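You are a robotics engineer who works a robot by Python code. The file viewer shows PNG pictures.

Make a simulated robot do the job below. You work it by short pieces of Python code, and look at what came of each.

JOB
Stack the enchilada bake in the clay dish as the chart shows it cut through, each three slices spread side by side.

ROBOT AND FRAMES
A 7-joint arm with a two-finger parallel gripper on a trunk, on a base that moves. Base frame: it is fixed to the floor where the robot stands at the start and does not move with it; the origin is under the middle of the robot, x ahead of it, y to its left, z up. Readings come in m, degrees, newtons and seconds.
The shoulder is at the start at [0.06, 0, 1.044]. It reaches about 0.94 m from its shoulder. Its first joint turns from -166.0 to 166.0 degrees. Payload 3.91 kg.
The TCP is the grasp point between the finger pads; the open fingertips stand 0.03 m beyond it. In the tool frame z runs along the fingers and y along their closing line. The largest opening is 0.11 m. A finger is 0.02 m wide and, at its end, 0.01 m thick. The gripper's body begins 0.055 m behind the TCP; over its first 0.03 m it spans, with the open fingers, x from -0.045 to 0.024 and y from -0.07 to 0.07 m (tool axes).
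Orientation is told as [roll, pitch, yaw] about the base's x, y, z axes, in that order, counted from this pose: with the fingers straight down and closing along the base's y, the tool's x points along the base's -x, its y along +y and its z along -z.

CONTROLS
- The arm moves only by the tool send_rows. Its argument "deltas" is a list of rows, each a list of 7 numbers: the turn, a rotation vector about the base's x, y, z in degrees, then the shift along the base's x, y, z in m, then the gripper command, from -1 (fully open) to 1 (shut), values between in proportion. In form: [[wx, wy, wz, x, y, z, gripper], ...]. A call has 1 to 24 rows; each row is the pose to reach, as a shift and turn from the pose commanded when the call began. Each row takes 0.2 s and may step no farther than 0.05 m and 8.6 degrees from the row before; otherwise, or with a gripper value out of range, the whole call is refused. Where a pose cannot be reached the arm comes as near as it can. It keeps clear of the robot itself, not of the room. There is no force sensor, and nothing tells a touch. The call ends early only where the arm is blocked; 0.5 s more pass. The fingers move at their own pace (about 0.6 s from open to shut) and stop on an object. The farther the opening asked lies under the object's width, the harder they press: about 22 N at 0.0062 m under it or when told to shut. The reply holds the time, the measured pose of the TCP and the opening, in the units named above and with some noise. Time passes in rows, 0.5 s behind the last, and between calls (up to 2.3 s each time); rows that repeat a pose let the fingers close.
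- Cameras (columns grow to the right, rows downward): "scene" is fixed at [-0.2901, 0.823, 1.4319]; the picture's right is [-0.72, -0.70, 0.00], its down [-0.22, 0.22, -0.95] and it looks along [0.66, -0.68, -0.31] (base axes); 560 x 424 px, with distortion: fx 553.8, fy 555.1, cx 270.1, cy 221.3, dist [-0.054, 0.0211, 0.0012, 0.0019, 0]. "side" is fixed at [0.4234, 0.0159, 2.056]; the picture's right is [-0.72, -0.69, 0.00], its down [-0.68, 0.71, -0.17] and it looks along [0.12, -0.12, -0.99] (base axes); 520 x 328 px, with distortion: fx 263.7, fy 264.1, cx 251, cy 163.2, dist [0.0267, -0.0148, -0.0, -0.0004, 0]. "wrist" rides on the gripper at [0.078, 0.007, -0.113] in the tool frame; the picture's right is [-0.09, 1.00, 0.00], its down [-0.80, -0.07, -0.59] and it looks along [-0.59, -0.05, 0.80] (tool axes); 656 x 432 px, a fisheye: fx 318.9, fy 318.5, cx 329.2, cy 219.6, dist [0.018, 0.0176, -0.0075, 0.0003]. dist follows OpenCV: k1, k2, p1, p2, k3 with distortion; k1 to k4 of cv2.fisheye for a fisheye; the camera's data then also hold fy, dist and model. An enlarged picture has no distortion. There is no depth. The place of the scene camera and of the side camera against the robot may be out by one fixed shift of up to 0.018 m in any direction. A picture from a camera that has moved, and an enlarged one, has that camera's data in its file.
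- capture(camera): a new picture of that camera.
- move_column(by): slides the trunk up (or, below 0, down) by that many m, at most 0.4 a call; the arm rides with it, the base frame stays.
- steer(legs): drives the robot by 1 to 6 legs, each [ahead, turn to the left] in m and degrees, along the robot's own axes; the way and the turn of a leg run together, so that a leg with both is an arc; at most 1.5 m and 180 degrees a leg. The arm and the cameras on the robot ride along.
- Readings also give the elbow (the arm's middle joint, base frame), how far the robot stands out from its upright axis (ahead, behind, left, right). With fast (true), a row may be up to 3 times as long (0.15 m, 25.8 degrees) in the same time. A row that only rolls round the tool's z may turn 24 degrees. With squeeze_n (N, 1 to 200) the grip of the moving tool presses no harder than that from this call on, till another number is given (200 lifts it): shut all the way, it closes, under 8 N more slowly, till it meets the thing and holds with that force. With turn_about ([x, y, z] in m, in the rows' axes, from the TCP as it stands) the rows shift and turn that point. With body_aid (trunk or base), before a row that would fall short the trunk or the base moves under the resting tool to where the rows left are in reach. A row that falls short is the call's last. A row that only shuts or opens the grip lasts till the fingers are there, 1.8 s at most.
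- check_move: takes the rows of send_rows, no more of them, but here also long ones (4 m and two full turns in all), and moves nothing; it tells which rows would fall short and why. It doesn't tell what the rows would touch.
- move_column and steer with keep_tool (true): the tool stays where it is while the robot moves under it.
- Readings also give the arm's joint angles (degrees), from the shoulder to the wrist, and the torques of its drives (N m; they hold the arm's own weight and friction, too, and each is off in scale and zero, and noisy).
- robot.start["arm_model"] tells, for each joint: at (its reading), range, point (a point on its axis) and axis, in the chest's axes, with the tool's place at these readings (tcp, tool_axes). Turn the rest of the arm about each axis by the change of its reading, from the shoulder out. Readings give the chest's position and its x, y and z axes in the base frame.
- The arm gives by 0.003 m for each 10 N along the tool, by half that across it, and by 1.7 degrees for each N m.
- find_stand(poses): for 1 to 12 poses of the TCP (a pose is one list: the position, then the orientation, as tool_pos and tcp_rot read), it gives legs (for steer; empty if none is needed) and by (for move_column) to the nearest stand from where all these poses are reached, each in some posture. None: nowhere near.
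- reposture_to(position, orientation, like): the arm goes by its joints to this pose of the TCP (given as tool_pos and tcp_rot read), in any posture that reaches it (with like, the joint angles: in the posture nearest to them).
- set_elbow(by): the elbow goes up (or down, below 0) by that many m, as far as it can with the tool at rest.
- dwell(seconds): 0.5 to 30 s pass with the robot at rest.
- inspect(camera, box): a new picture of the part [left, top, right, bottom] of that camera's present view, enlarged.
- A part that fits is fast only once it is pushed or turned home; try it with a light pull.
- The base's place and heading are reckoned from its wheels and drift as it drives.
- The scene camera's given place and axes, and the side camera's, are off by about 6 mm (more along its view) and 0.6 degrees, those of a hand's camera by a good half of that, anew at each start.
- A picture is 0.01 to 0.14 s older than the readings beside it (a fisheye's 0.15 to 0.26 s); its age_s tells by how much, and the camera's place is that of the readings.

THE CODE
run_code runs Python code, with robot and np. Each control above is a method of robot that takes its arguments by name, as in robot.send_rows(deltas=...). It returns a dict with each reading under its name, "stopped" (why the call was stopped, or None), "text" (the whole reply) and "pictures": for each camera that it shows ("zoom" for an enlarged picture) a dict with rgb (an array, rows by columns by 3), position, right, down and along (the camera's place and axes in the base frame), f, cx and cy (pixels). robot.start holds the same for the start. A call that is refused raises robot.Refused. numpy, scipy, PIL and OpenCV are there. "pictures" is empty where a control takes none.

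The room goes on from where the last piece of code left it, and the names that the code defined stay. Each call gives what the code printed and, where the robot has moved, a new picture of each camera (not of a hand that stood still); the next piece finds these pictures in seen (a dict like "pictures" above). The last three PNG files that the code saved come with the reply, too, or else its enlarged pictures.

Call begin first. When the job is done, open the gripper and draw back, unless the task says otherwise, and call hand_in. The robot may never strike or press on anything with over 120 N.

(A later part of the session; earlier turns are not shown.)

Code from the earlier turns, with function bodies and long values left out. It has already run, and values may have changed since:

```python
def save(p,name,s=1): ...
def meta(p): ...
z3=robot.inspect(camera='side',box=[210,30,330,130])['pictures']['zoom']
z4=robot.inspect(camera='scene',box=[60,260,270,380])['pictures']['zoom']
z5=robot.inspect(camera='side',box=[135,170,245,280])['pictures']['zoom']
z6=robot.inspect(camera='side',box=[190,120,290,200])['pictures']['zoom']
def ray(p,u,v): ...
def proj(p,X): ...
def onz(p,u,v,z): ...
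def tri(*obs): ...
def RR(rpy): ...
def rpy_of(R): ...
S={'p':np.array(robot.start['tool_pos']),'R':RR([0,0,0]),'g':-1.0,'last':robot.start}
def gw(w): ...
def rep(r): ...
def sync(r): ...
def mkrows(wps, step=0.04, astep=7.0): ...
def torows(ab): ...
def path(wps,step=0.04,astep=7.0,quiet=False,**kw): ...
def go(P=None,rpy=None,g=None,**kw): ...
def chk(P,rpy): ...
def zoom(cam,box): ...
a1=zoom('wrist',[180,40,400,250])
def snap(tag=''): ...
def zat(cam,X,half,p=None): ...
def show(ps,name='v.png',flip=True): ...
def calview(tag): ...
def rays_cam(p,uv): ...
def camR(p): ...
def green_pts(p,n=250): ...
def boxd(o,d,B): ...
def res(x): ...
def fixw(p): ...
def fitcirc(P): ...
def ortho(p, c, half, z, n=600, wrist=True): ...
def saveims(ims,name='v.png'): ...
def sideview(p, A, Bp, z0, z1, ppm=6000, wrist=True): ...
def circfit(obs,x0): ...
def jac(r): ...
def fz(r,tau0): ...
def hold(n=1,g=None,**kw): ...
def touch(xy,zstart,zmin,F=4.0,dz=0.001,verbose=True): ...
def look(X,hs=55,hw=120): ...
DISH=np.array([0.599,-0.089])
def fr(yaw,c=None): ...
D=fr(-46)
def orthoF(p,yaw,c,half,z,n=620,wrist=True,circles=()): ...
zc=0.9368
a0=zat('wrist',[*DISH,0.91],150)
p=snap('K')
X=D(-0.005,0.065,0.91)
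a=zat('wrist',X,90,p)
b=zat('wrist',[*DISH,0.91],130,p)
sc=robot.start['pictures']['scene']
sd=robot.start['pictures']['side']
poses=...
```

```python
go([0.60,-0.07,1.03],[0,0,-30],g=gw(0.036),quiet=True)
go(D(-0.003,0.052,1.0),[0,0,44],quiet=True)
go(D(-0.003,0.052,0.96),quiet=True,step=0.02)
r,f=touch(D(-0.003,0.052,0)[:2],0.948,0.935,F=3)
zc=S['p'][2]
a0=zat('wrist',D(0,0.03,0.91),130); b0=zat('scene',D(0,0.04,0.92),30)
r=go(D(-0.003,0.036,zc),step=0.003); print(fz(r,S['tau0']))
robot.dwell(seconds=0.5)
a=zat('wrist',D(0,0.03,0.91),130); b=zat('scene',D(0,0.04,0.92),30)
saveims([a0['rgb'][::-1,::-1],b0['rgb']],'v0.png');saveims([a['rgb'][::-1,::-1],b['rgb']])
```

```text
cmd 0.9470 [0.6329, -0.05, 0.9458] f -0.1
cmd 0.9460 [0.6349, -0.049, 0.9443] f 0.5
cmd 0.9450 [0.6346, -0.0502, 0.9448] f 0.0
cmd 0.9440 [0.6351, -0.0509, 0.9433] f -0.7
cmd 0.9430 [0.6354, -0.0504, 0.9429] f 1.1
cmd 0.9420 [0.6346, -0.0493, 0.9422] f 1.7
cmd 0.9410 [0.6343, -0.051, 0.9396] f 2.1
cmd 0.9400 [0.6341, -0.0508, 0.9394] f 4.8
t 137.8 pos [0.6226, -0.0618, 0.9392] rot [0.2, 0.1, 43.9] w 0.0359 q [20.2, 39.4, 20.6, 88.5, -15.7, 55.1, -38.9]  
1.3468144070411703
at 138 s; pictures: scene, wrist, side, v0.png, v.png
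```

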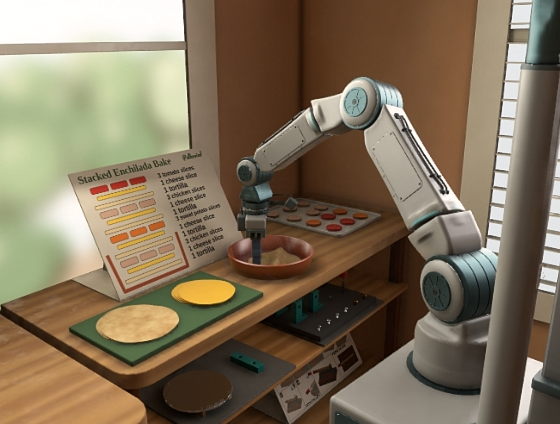

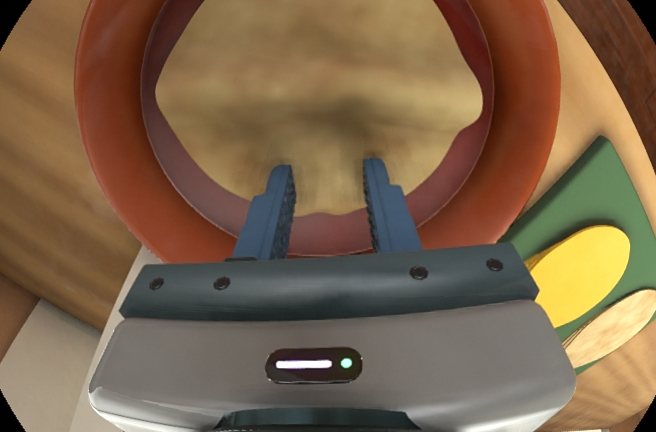

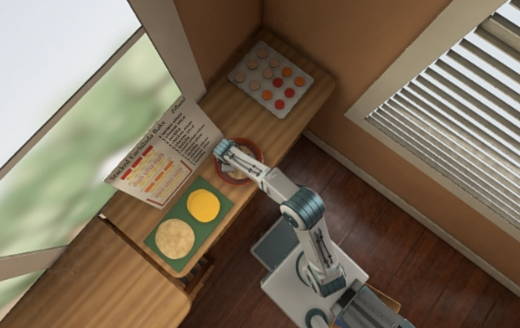

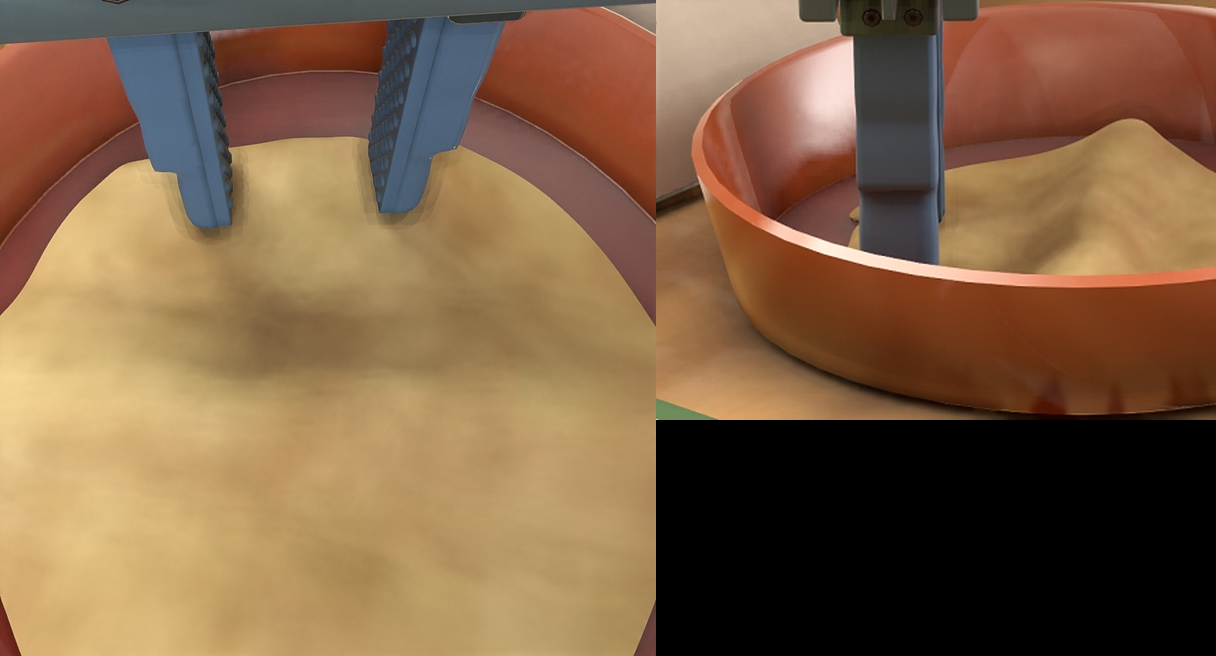

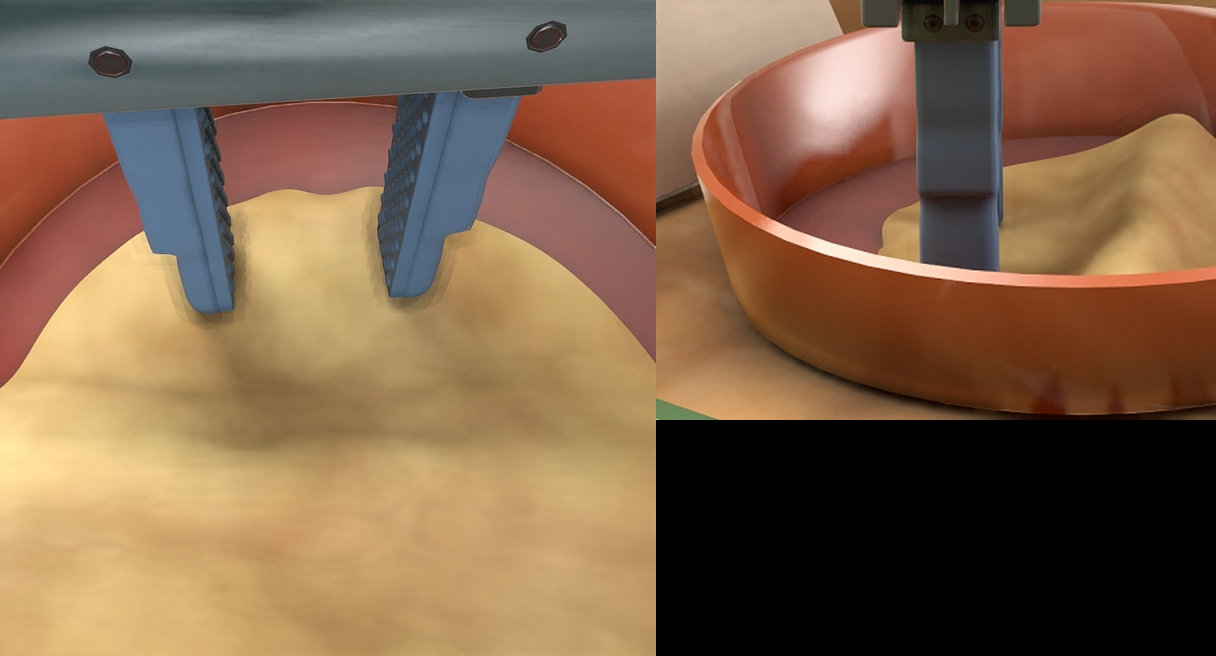

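```python
zc-=0.0008
r=go(D(-0.003,0.030,zc),step=0.003); print(fz(r,S['tau0']))
go(D(-0.003,0.030,0.96),step=0.01,quiet=True)
go(D(0,0.045,1.02),g=-1,quiet=True); robot.dwell(seconds=0.5)
a=zat('wrist',[*DISH,0.91],130); b=zat('scene',[*DISH,0.93],50)
saveims([orthoF(a,-46,DISH,0.11,0.908,circles=(0.075,0.091)),b['rgb']])
```

```text
t 139.2 pos [0.6195, -0.0649, 0.9389] rot [0.2, -0.1, 44.1] w 0.0359 q [20.7, 38.9, 20.6, 89.6, -15.6, 54.6, -39.3]  
1.07390175810316
at 142 s; pictures: scene, wrist, side, v.png
```

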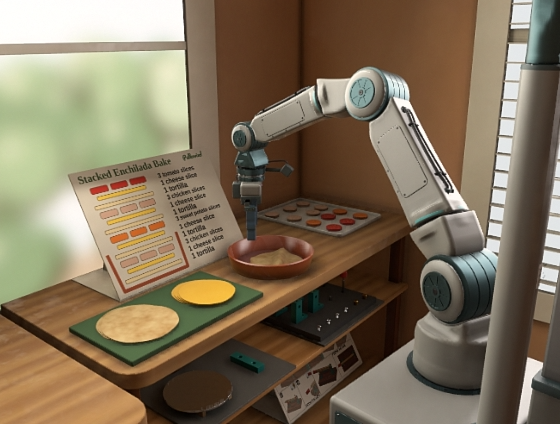

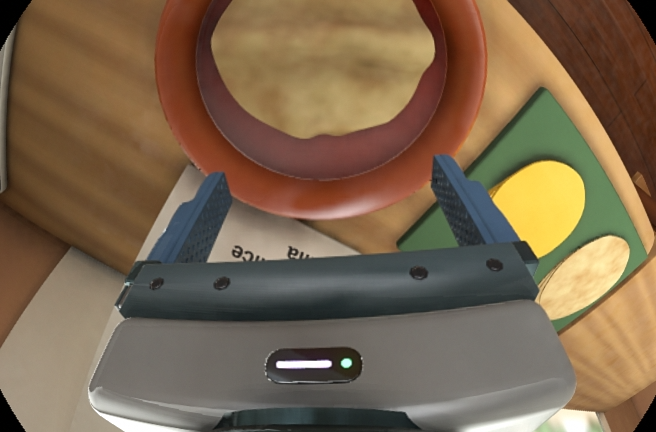

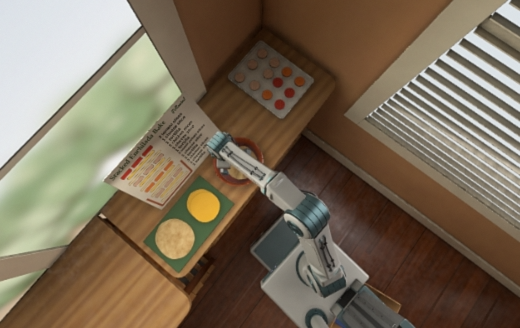

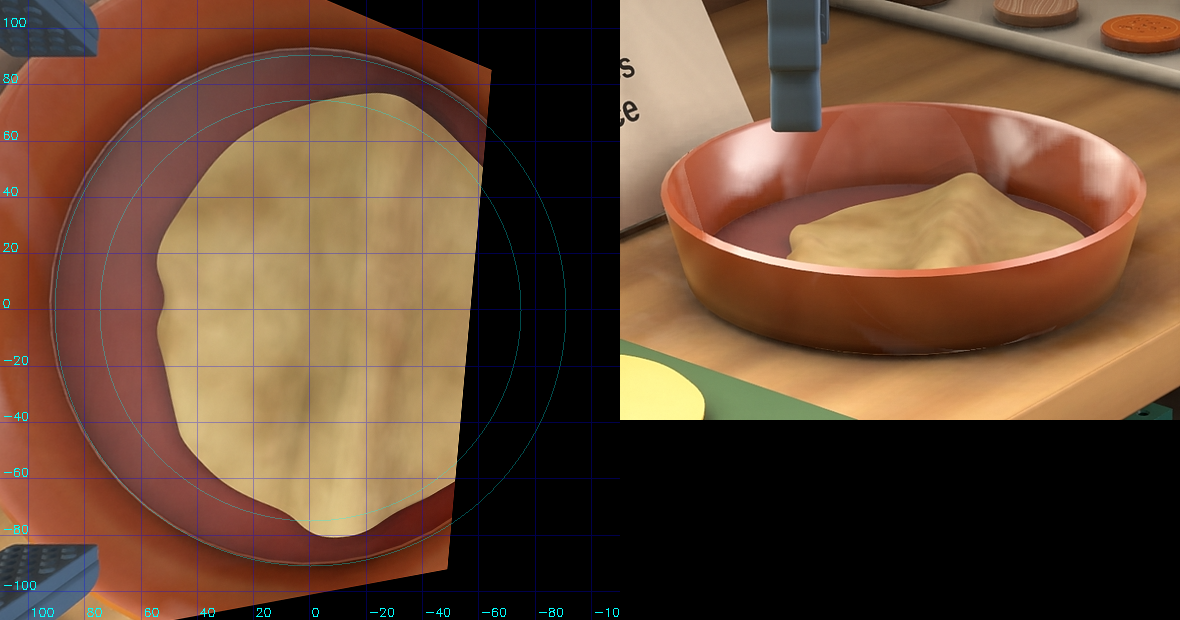

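```python
go(D(-0.014,0.040,0.96),g=gw(0.022),quiet=True,step=0.02)
r,f=touch(D(-0.014,0.040,0)[:2],0.944,0.935,F=3)
zc=S['p'][2]-0.0008
r=go(D(-0.013,0.026,zc),step=0.003); print(fz(r,S['tau0']))
go(D(-0.013,0.026,0.96),step=0.01,quiet=True)
go(D(0,0.0,1.02),[0,0,-46],g=-1,quiet=True); robot.dwell(seconds=0.5)
a=zat('wrist',[*DISH,0.91],130); b=zat('scene',[*DISH,0.93],50)
saveims([orthoF(a,-46,DISH,0.11,0.908,circles=(0.075,0.091)),a['rgb'][::-1,::-1],b['rgb']])
```

```text
cmd 0.9430 [0.6191, -0.052, 0.9433] f -0.5
cmd 0.9420 [0.6189, -0.0523, 0.9426] f 0.7
cmd 0.9410 [0.618, -0.0521, 0.9403] f 0.6
cmd 0.9400 [0.6174, -0.0506, 0.9382] f 1.0
cmd 0.9390 [0.6178, -0.0508, 0.9381] f 1.9
cmd 0.9380 [0.6173, -0.0507, 0.938] f 5.9
t 149.8 pos [0.6084, -0.0612, 0.9393] rot [-0.1, 0.0, 44.1] w 0.0218 q [20.3, 37.3, 20.0, 92.4, -15.1, 53.0, -39.0]  
6.733537658171698
at 154 s; pictures: scene, wrist, side, v.png
```

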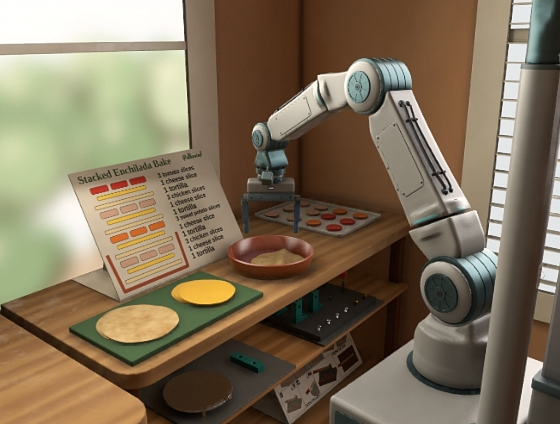

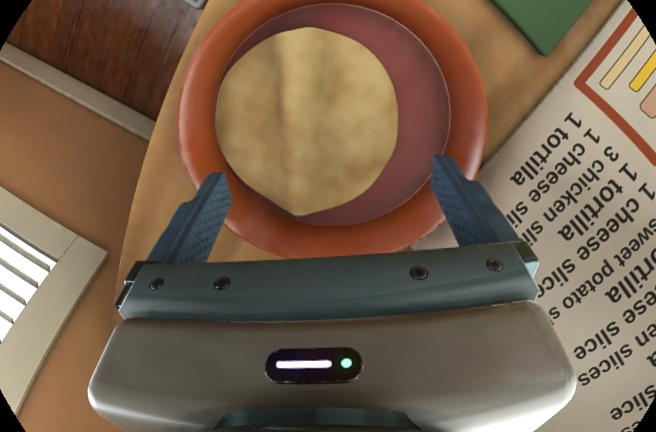

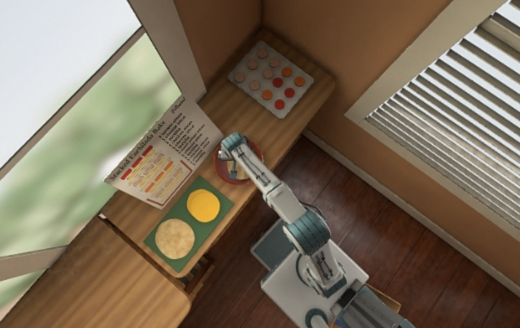

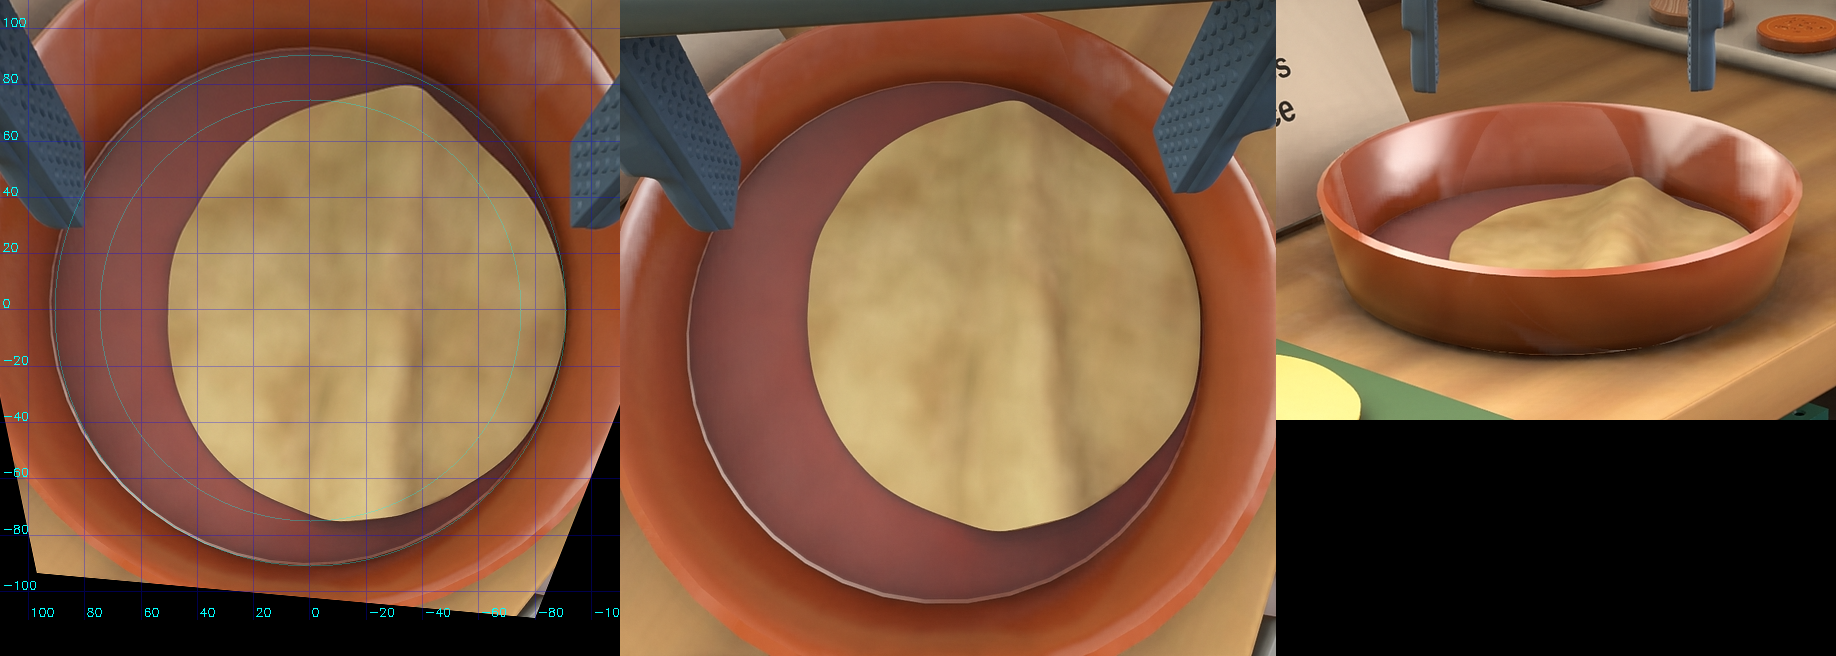

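```python
go(D(0,0.034,1.0),[0,0,44],g=gw(0.036),quiet=True)
go(D(0,0.034,0.955),quiet=True,step=0.02)
r,f=touch(D(0,0.034,0)[:2],0.943,0.935,F=3)
zc=S['p'][2]
r=go(D(0,0.058,zc),step=0.004); print(fz(r,S['tau0']))
go(D(0,0.058,0.965),step=0.01,quiet=True)
# pat the crease
for a_,b_ in ((0.04,-0.012),(-0.035,-0.004)):
    go(D(a_,b_,0.965),g=gw(0.025),quiet=True,step=0.02)
    go(D(a_,b_,0.945),quiet=True,step=0.01); r=go(D(a_,b_,0.9375),step=0.003)
    go(D(a_,b_,0.965),quiet=True,step=0.01)
go(D(0,0.0,1.02),[0,0,-46],g=-1,quiet=True); robot.dwell(seconds=0.5)
a=zat('wrist',[*DISH,0.91],130); b=zat('scene',[*DISH,0.93],50)
saveims([orthoF(a,-46,DISH,0.11,0.908,circles=(0.075,0.091)),a['rgb'][::-1,::-1],b['rgb']])
```

```text
cmd 0.9420 [0.6251, -0.0647, 0.9413] f -0.1
cmd 0.9410 [0.6232, -0.0659, 0.9418] f 0.2
cmd 0.9400 [0.6234, -0.0655, 0.9397] f 0.1
cmd 0.9390 [0.6241, -0.0647, 0.9403] f -0.1
cmd 0.9380 [0.6239, -0.0645, 0.9391] f 0.6
cmd 0.9370 [0.6236, -0.0643, 0.9389] f 5.1
t 164.6 pos [0.6394, -0.0502, 0.9381] rot [-0.1, 0.1, 44.0] w 0.0362 q [17.1, 41.3, 18.8, 84.7, -14.9, 56.5, -38.4]  
4.5448436533032455
t 169.7 pos [0.6179, -0.1268, 0.9383] rot [0.2, 0.0, 44.0] w 0.0254 q [25.9, 40.1, 19.7, 87.1, -15.2, 55.5, -45.9]  
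t 173.5 pos [0.5718, -0.068, 0.938] rot [0.1, -0.1, 44.0] w 0.0254 q [22.7, 32.8, 20.3, 100.6, -14.4, 49.2, -40.0]
at 178 s; pictures: scene, wrist, side, v.png
```

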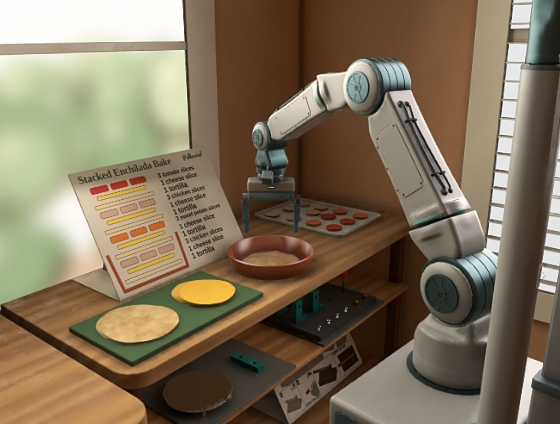

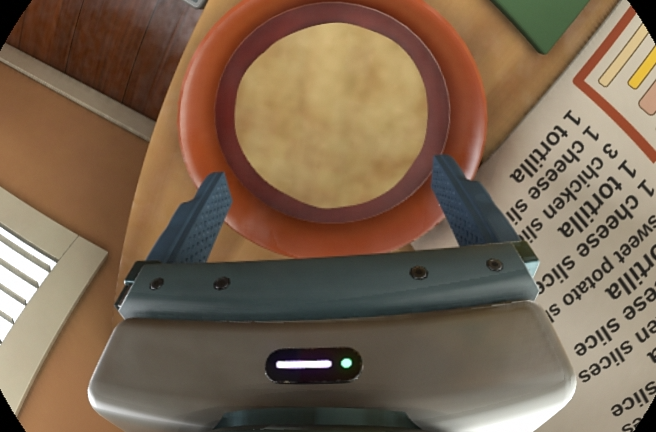

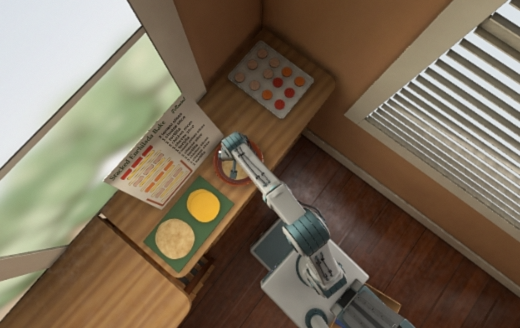

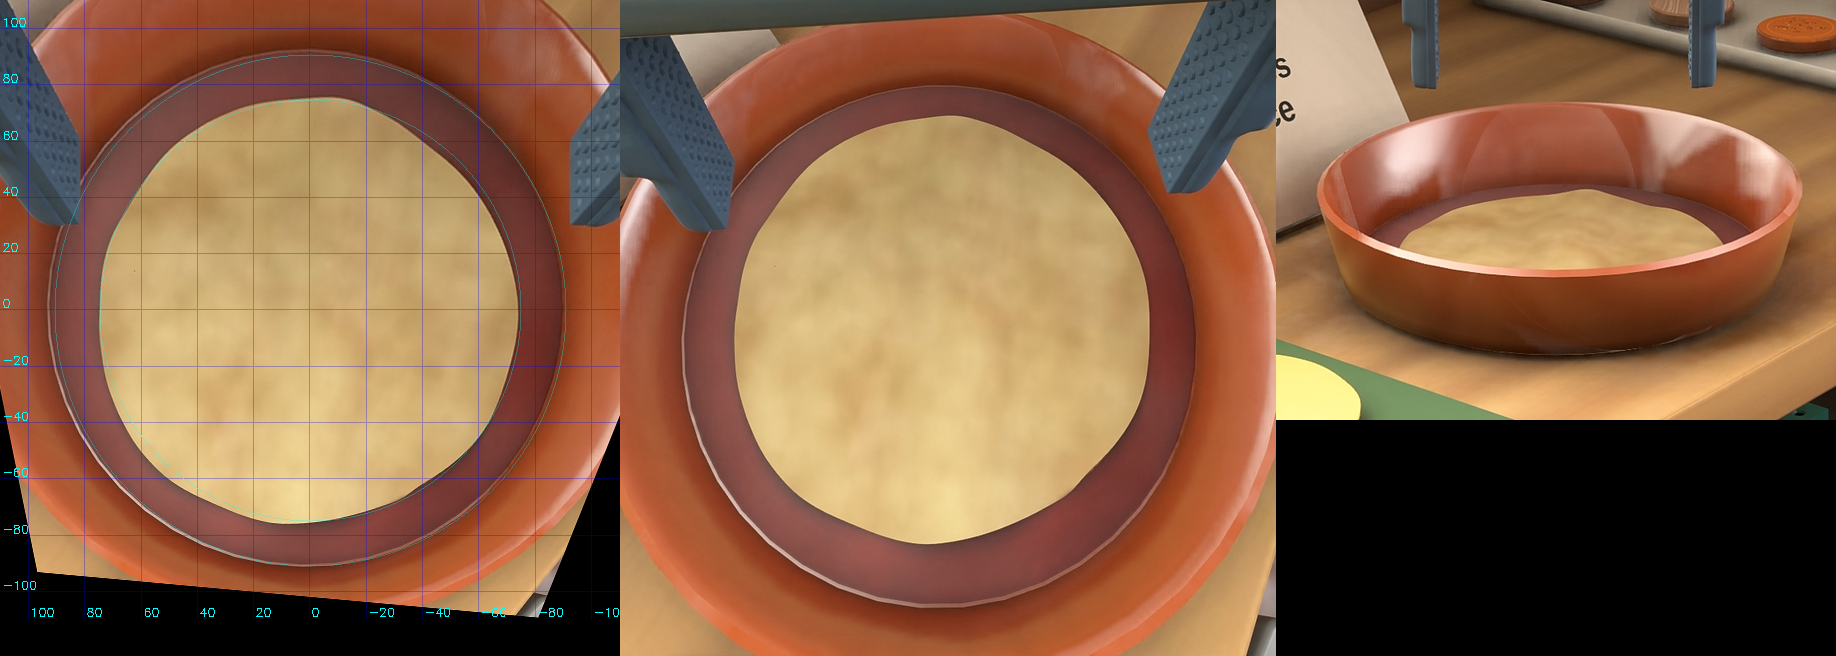

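```python
go([0.58,0.05,1.03],[0,0,0],g=gw(0.04),quiet=True)
go([0.567,0.118,0.975],quiet=True,step=0.03)
r,f=touch([0.567,0.118],0.955,0.945,F=3)
for w in (0.034,0.028,0.022,0.016):
    r=hold(2,gw(w),squeeze_n=6); print(r['tool_pos'],r['grip_width'],'f %.1f'%fz(r,S['tau0']))
look([0.565,0.135,0.925],hs=45,hw=130)
```

```text
cmd 0.9540 [0.5664, 0.1196, 0.9525] f 0.1
cmd 0.9530 [0.5664, 0.1197, 0.9525] f -0.2
cmd 0.9520 [0.5656, 0.1194, 0.9532] f 0.5
cmd 0.9510 [0.5655, 0.1195, 0.9528] f 1.2
cmd 0.9500 [0.5655, 0.1195, 0.9527] f 4.8
[0.5663, 0.1184, 0.9499] 0.0331 f 4.7
[0.5665, 0.1184, 0.95] 0.0271 f 4.7
[0.5665, 0.1182, 0.95] 0.0226 f 4.5
[0.5663, 0.1184, 0.95] 0.0165 f 5.5
at 189 s; pictures: scene, wrist, side, v.png
```

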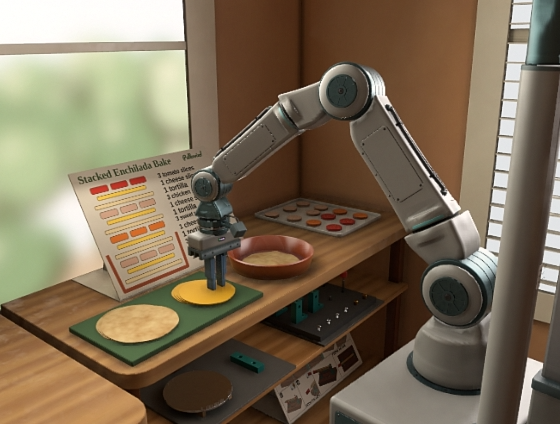

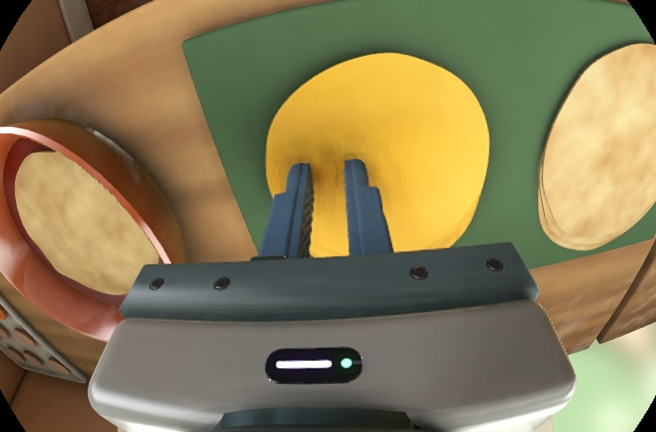

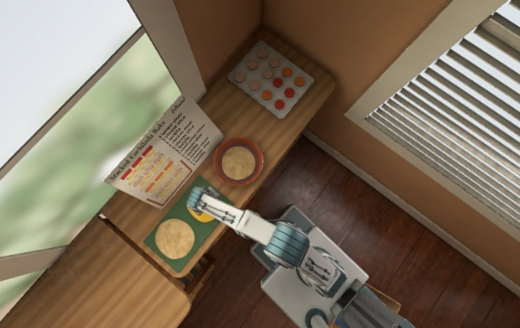

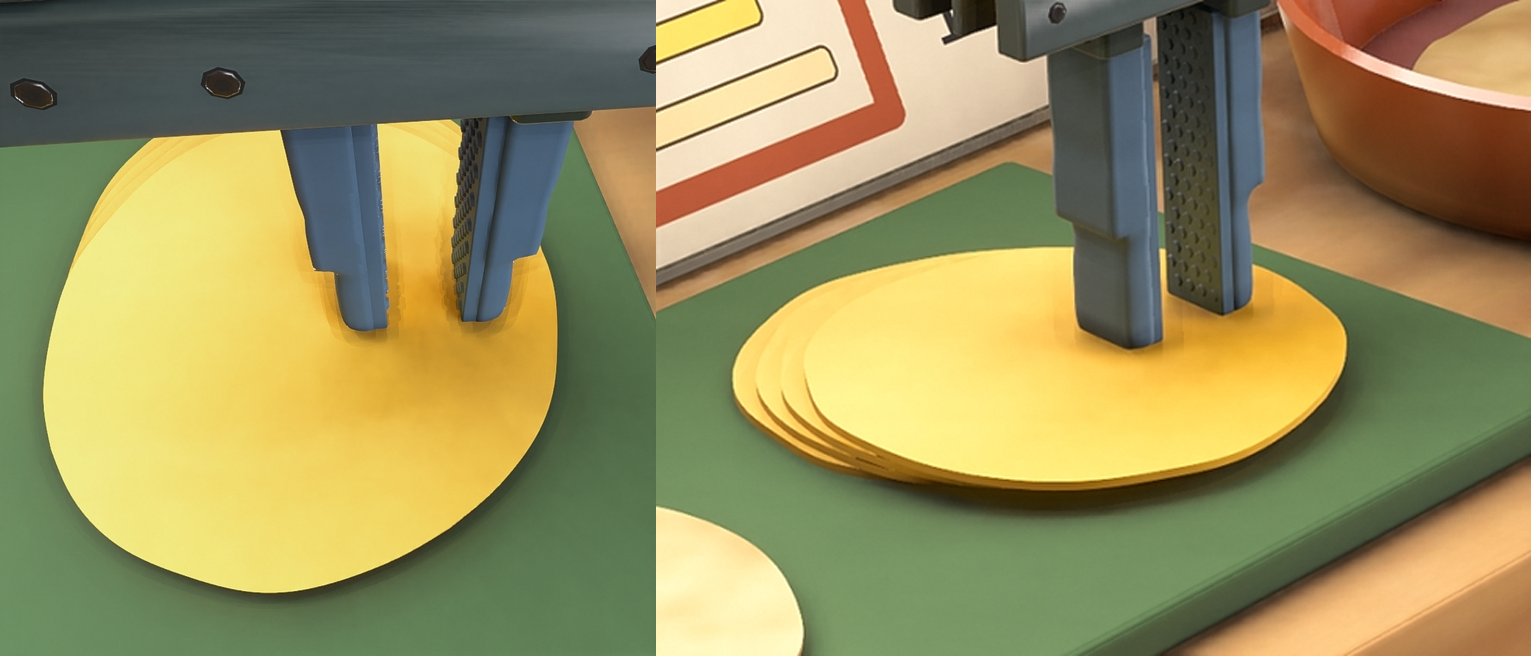

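```python
go([0.567,0.118,0.965],quiet=True,step=0.008)
go([0.555,0.146,1.0],g=-1,quiet=True); robot.dwell(seconds=0.5)
a=zat('wrist',[0.57,0.146,0.92],110)
saveims([ortho(a1,[0.57,0.15],0.1,0.9205),ortho(a,[0.57,0.15],0.1,0.9205)])
```

```text
at 192 s; pictures: scene, wrist, side, v.png
```

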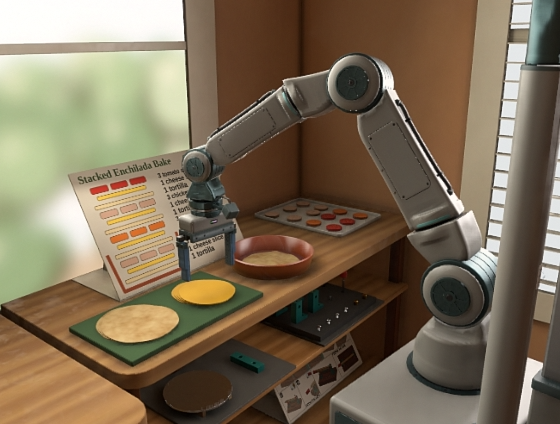

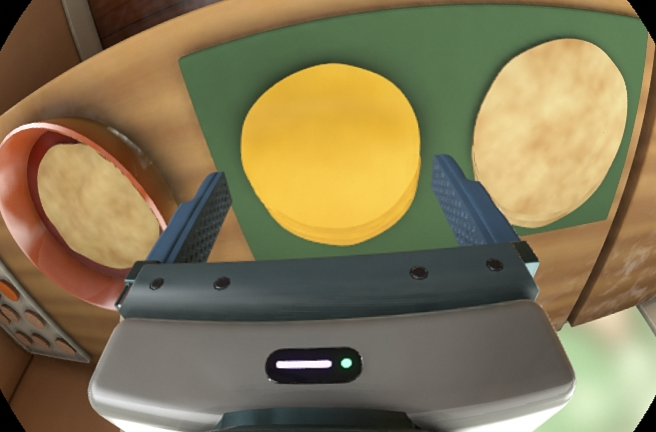

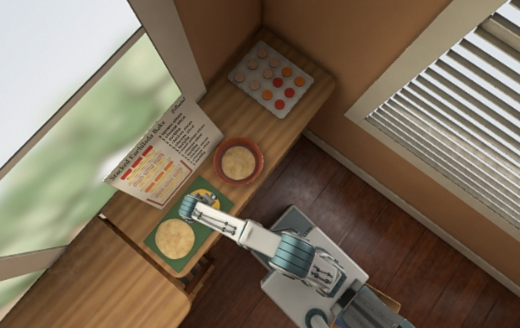

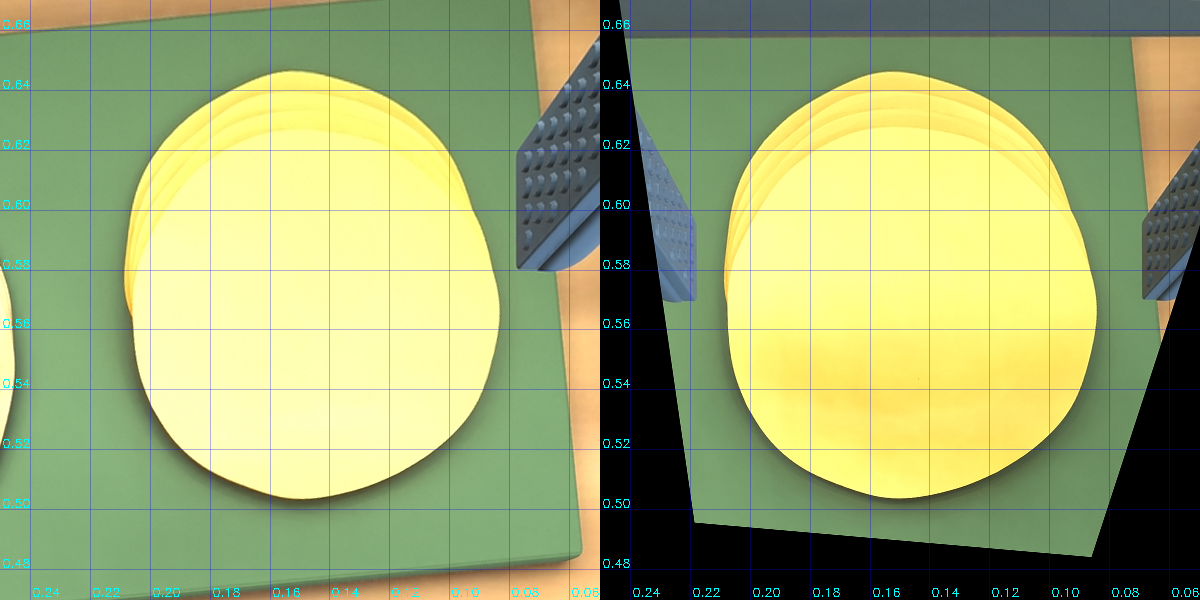

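```python
go([0.569,0.128,0.975],g=gw(0.056),quiet=True,step=0.03)
r,f=touch([0.569,0.128],0.954,0.944,F=8)
for w in (0.051,0.046,0.041):
    r=hold(2,gw(w),squeeze_n=15); print(r['tool_pos'],r['tcp_rot'],r['grip_width'],'f %.1f'%fz(r,S['tau0']))
look([0.565,0.135,0.925],hs=45,hw=130)
```

```text
cmd 0.9530 [0.5693, 0.1281, 0.9512] f 0.1
cmd 0.9520 [0.5693, 0.1283, 0.951] f 1.2
cmd 0.9510 [0.5694, 0.1284, 0.9508] f 2.7
cmd 0.9500 [0.5687, 0.1298, 0.951] f 4.3
cmd 0.9490 [0.5686, 0.1298, 0.951] f 7.1
cmd 0.9480 [0.5687, 0.1297, 0.9509] f 7.9
cmd 0.9470 [0.5685, 0.1297, 0.9509] f 12.1
[0.5684, 0.1295, 0.9506] [0.2, -0.3, 0.1] 0.0513 f 10.2
[0.5685, 0.1294, 0.9506] [-0.1, -0.2, 0.1] 0.045 f 10.5
[0.5684, 0.1295, 0.9507] [0.1, -0.3, 0.1] 0.0406 f 9.7
at 203 s; pictures: scene, wrist, side, v.png
```

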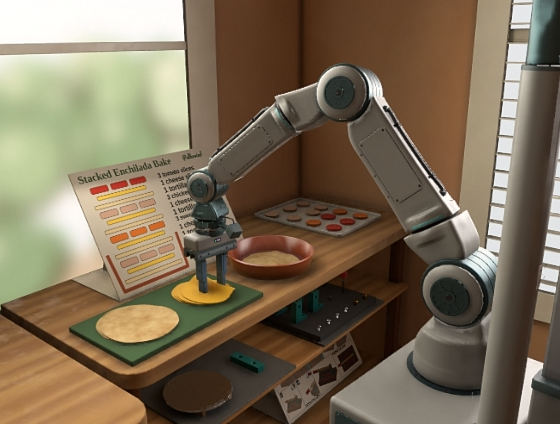

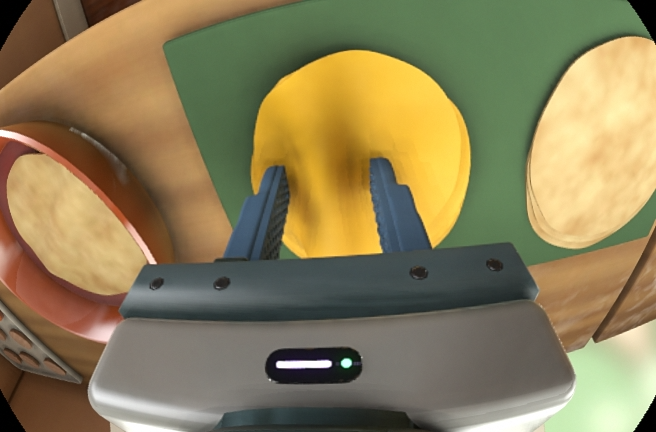

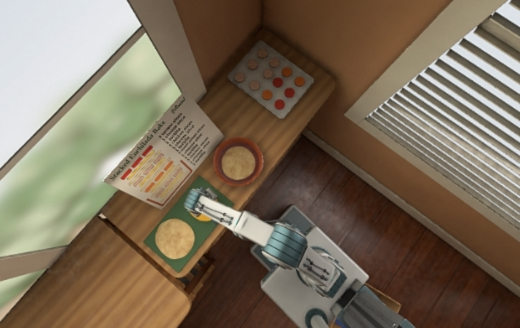

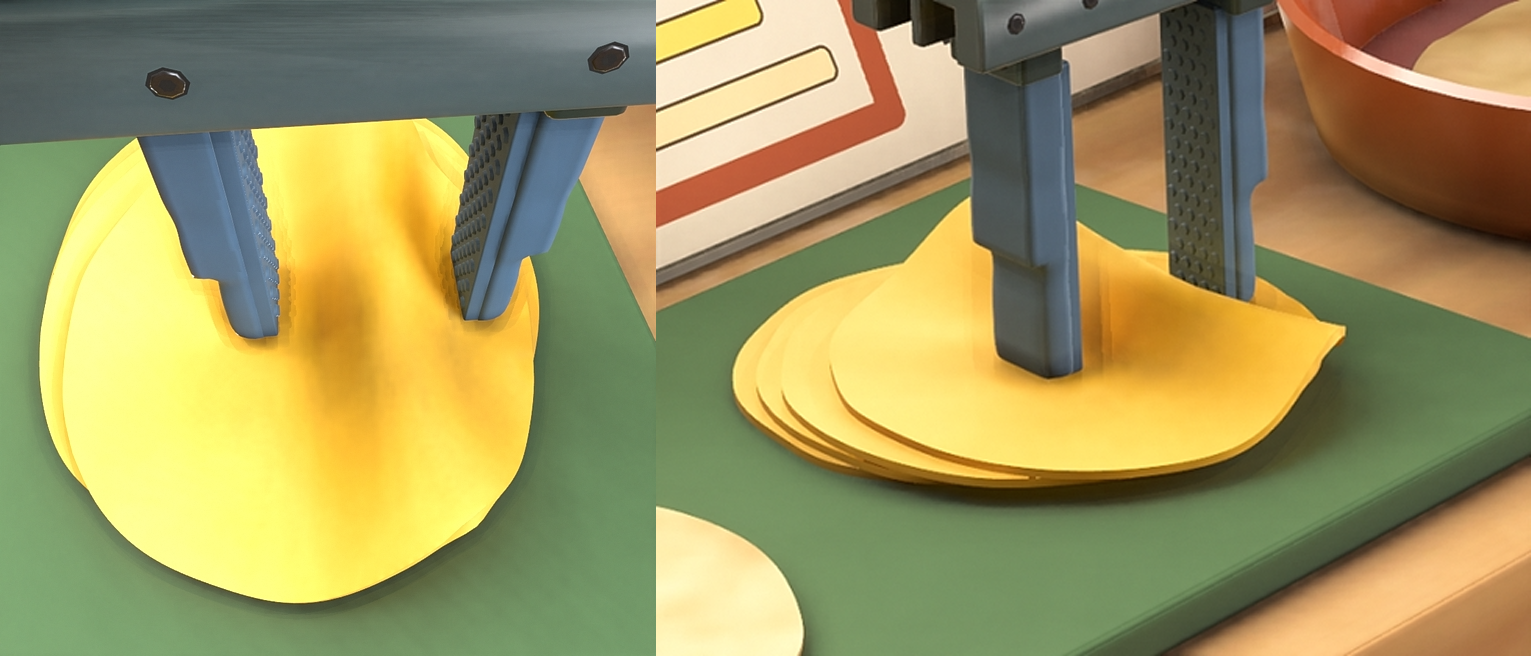

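```python
go([0.569,0.128,0.948],quiet=True)
for w in (0.034,0.027,0.020,0.013,0.008):
    r=hold(2,gw(w),squeeze_n=15); print(r['tool_pos'],r['tcp_rot'],r['grip_width'],'f %.1f'%fz(r,S['tau0']))
go([0.569,0.128,0.950],quiet=True)
r=hold(3,gw(0.003),squeeze_n=5); print(r['tool_pos'],r['grip_width'],'f %.1f'%fz(r,S['tau0']))
a0,b0=look([0.565,0.135,0.925],hs=45,hw=130)
saveims([a0['rgb'][::-1,::-1],b0['rgb']],'v0.png')
r=go([0.569,0.135,0.975],step=0.006)
robot.dwell(seconds=0.5)
_=look([0.565,0.135,0.935],hs=45,hw=130)
```

```text
[0.5685, 0.1282, 0.9509] [-0.1, 0.2, 0.1] 0.035 f 7.9
[0.5688, 0.1282, 0.9509] [0.0, -0.1, 0.1] 0.0275 f 8.5
[0.5688, 0.1284, 0.951] [0.1, -0.3, 0.2] 0.0205 f 8.3
[0.5688, 0.1285, 0.951] [-0.2, -0.2, 0.2] 0.0139 f 9.4
[0.5689, 0.1285, 0.951] [0.2, 0.0, 0.2] 0.0091 f 8.3
[0.569, 0.1286, 0.9511] 0.0094 f 6.6
t 210.5 pos [0.5686, 0.1354, 0.9745] rot [0.1, 0.1, 0.2] w 0.0044 q [-4.9, 30.3, 13.3, 96.2, -8.0, 54.4, 20.9]
at 211 s; pictures: scene, wrist, side, v0.png, v.png
```

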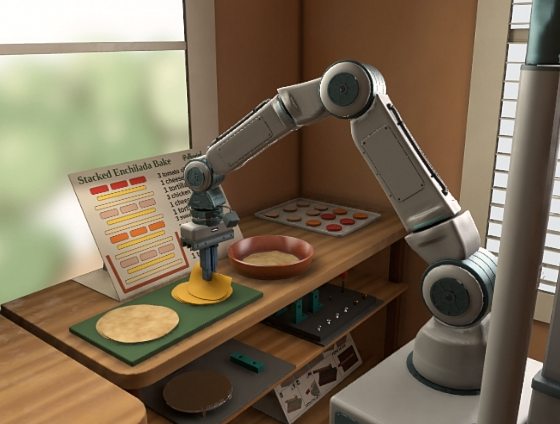

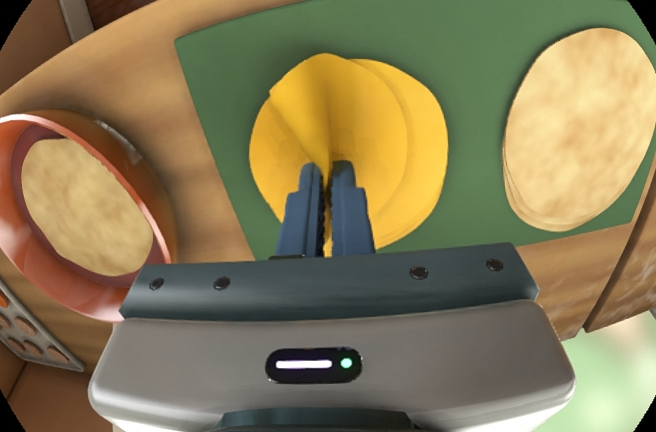

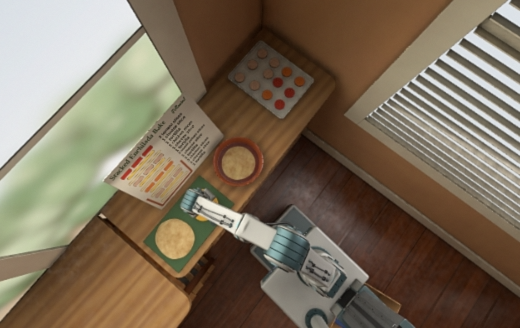

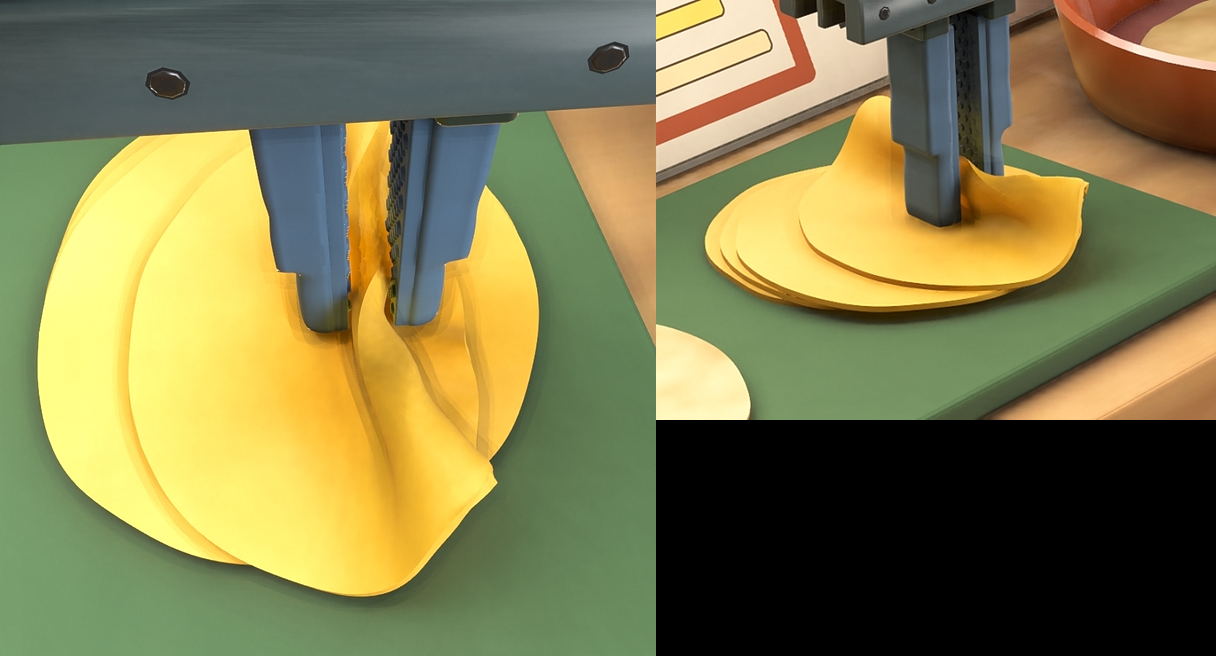

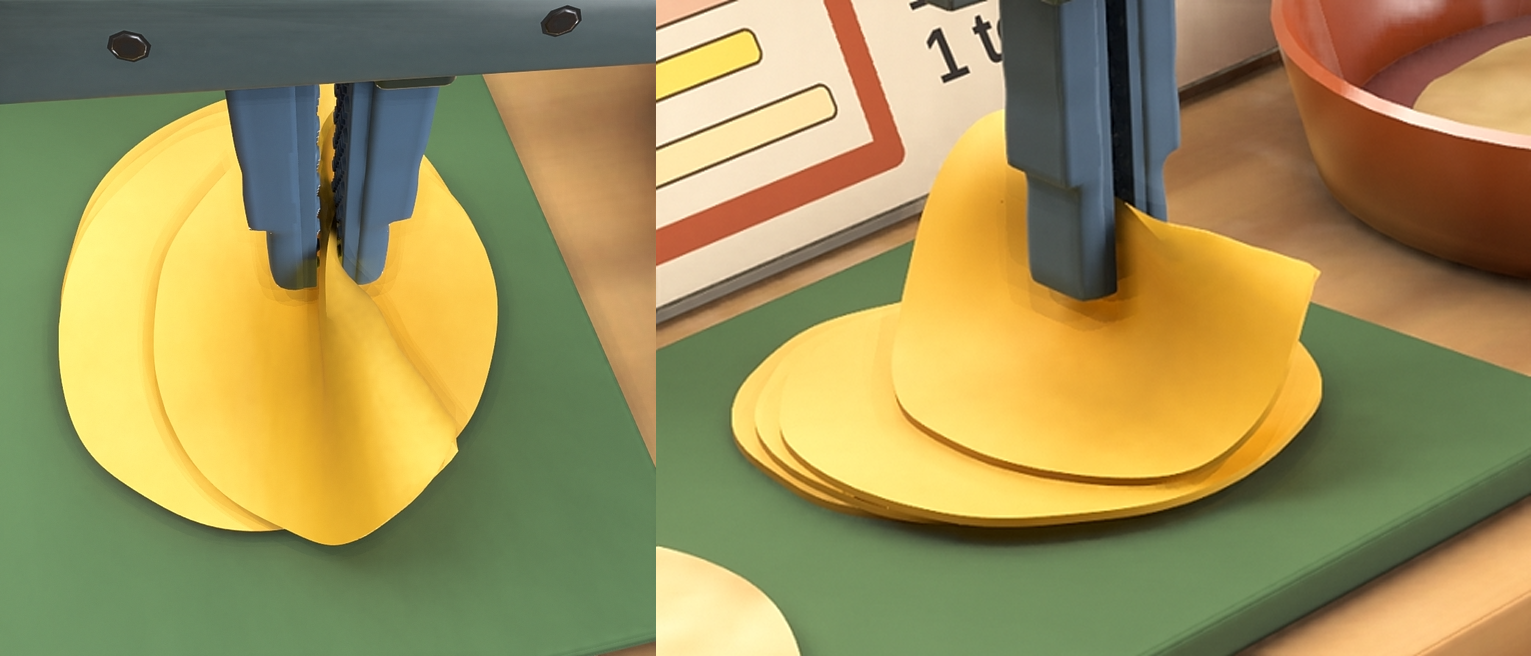

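```python
path([([0.569,0.14,1.04],None,None,0.015),(D(0.003,0.035,1.04),RR([0,0,-46]),None,0.025),(D(0.003,0.035,1.005),None,None,0.012)])
robot.dwell(seconds=0.5)
_=look([*DISH,0.945],hs=55,hw=130)
```

```text
t 214.8 pos [0.6252, -0.0667, 1.0053] rot [0.1, 0.1, -45.9] w 0.0044 q [7.9, 33.7, 1.7, 84.1, -0.9, 62.3, 39.9]
at 216 s; pictures: scene, wrist, side, v.png
```

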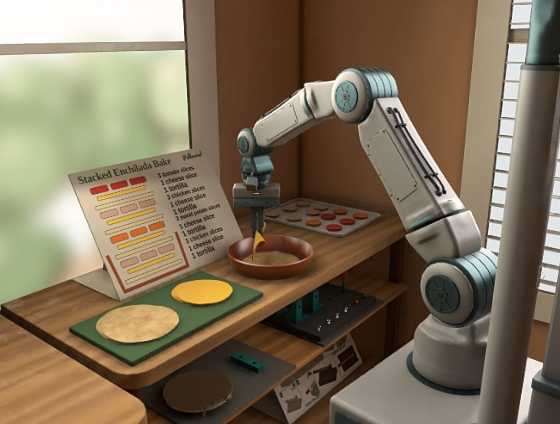

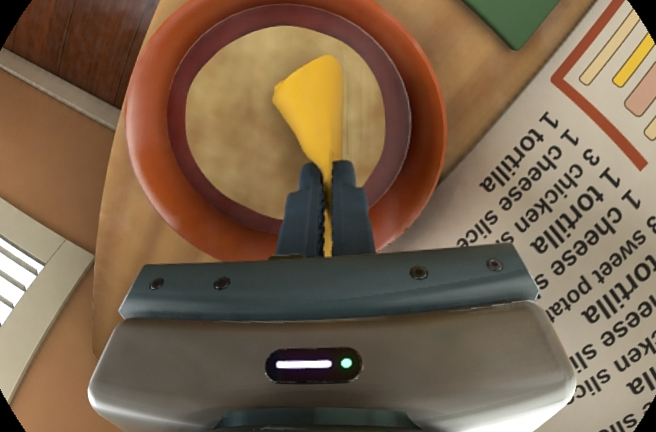

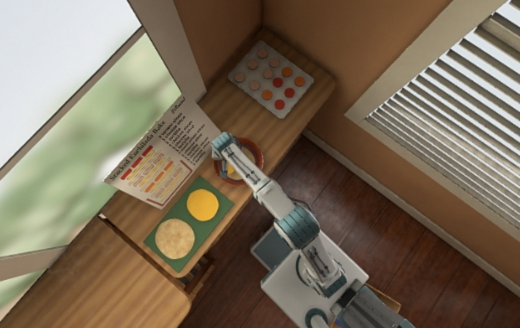

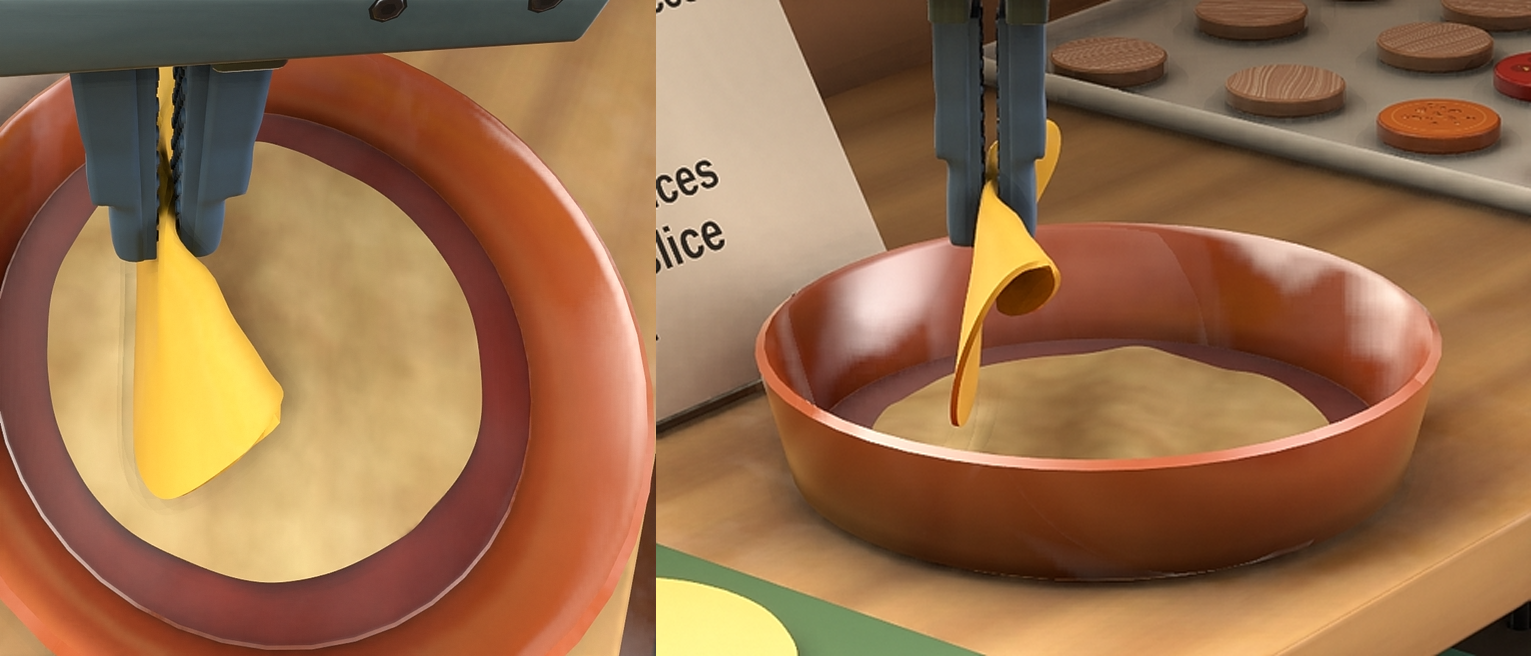

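```python
path([(D(0.003,0.045,1.001),None,None,0.006),(D(0.003,0.030,0.994),None,None,0.006),(D(0.003,0.005,0.984),None,None,0.006),(D(0.003,-0.015,0.974),None,None,0.006),(D(0.003,-0.030,0.965),None,None,0.006)])
robot.dwell(seconds=0.5)
_=look([*DISH,0.935],hs=45,hw=130)
```

```text
t 219.5 pos [0.5786, -0.1113, 0.9625] rot [0.2, 0.0, -45.9] w 0.0044 q [12.9, 31.1, 0.9, 96.1, -0.4, 52.8, 34.2]
at 220 s; pictures: scene, wrist, side, v.png
```

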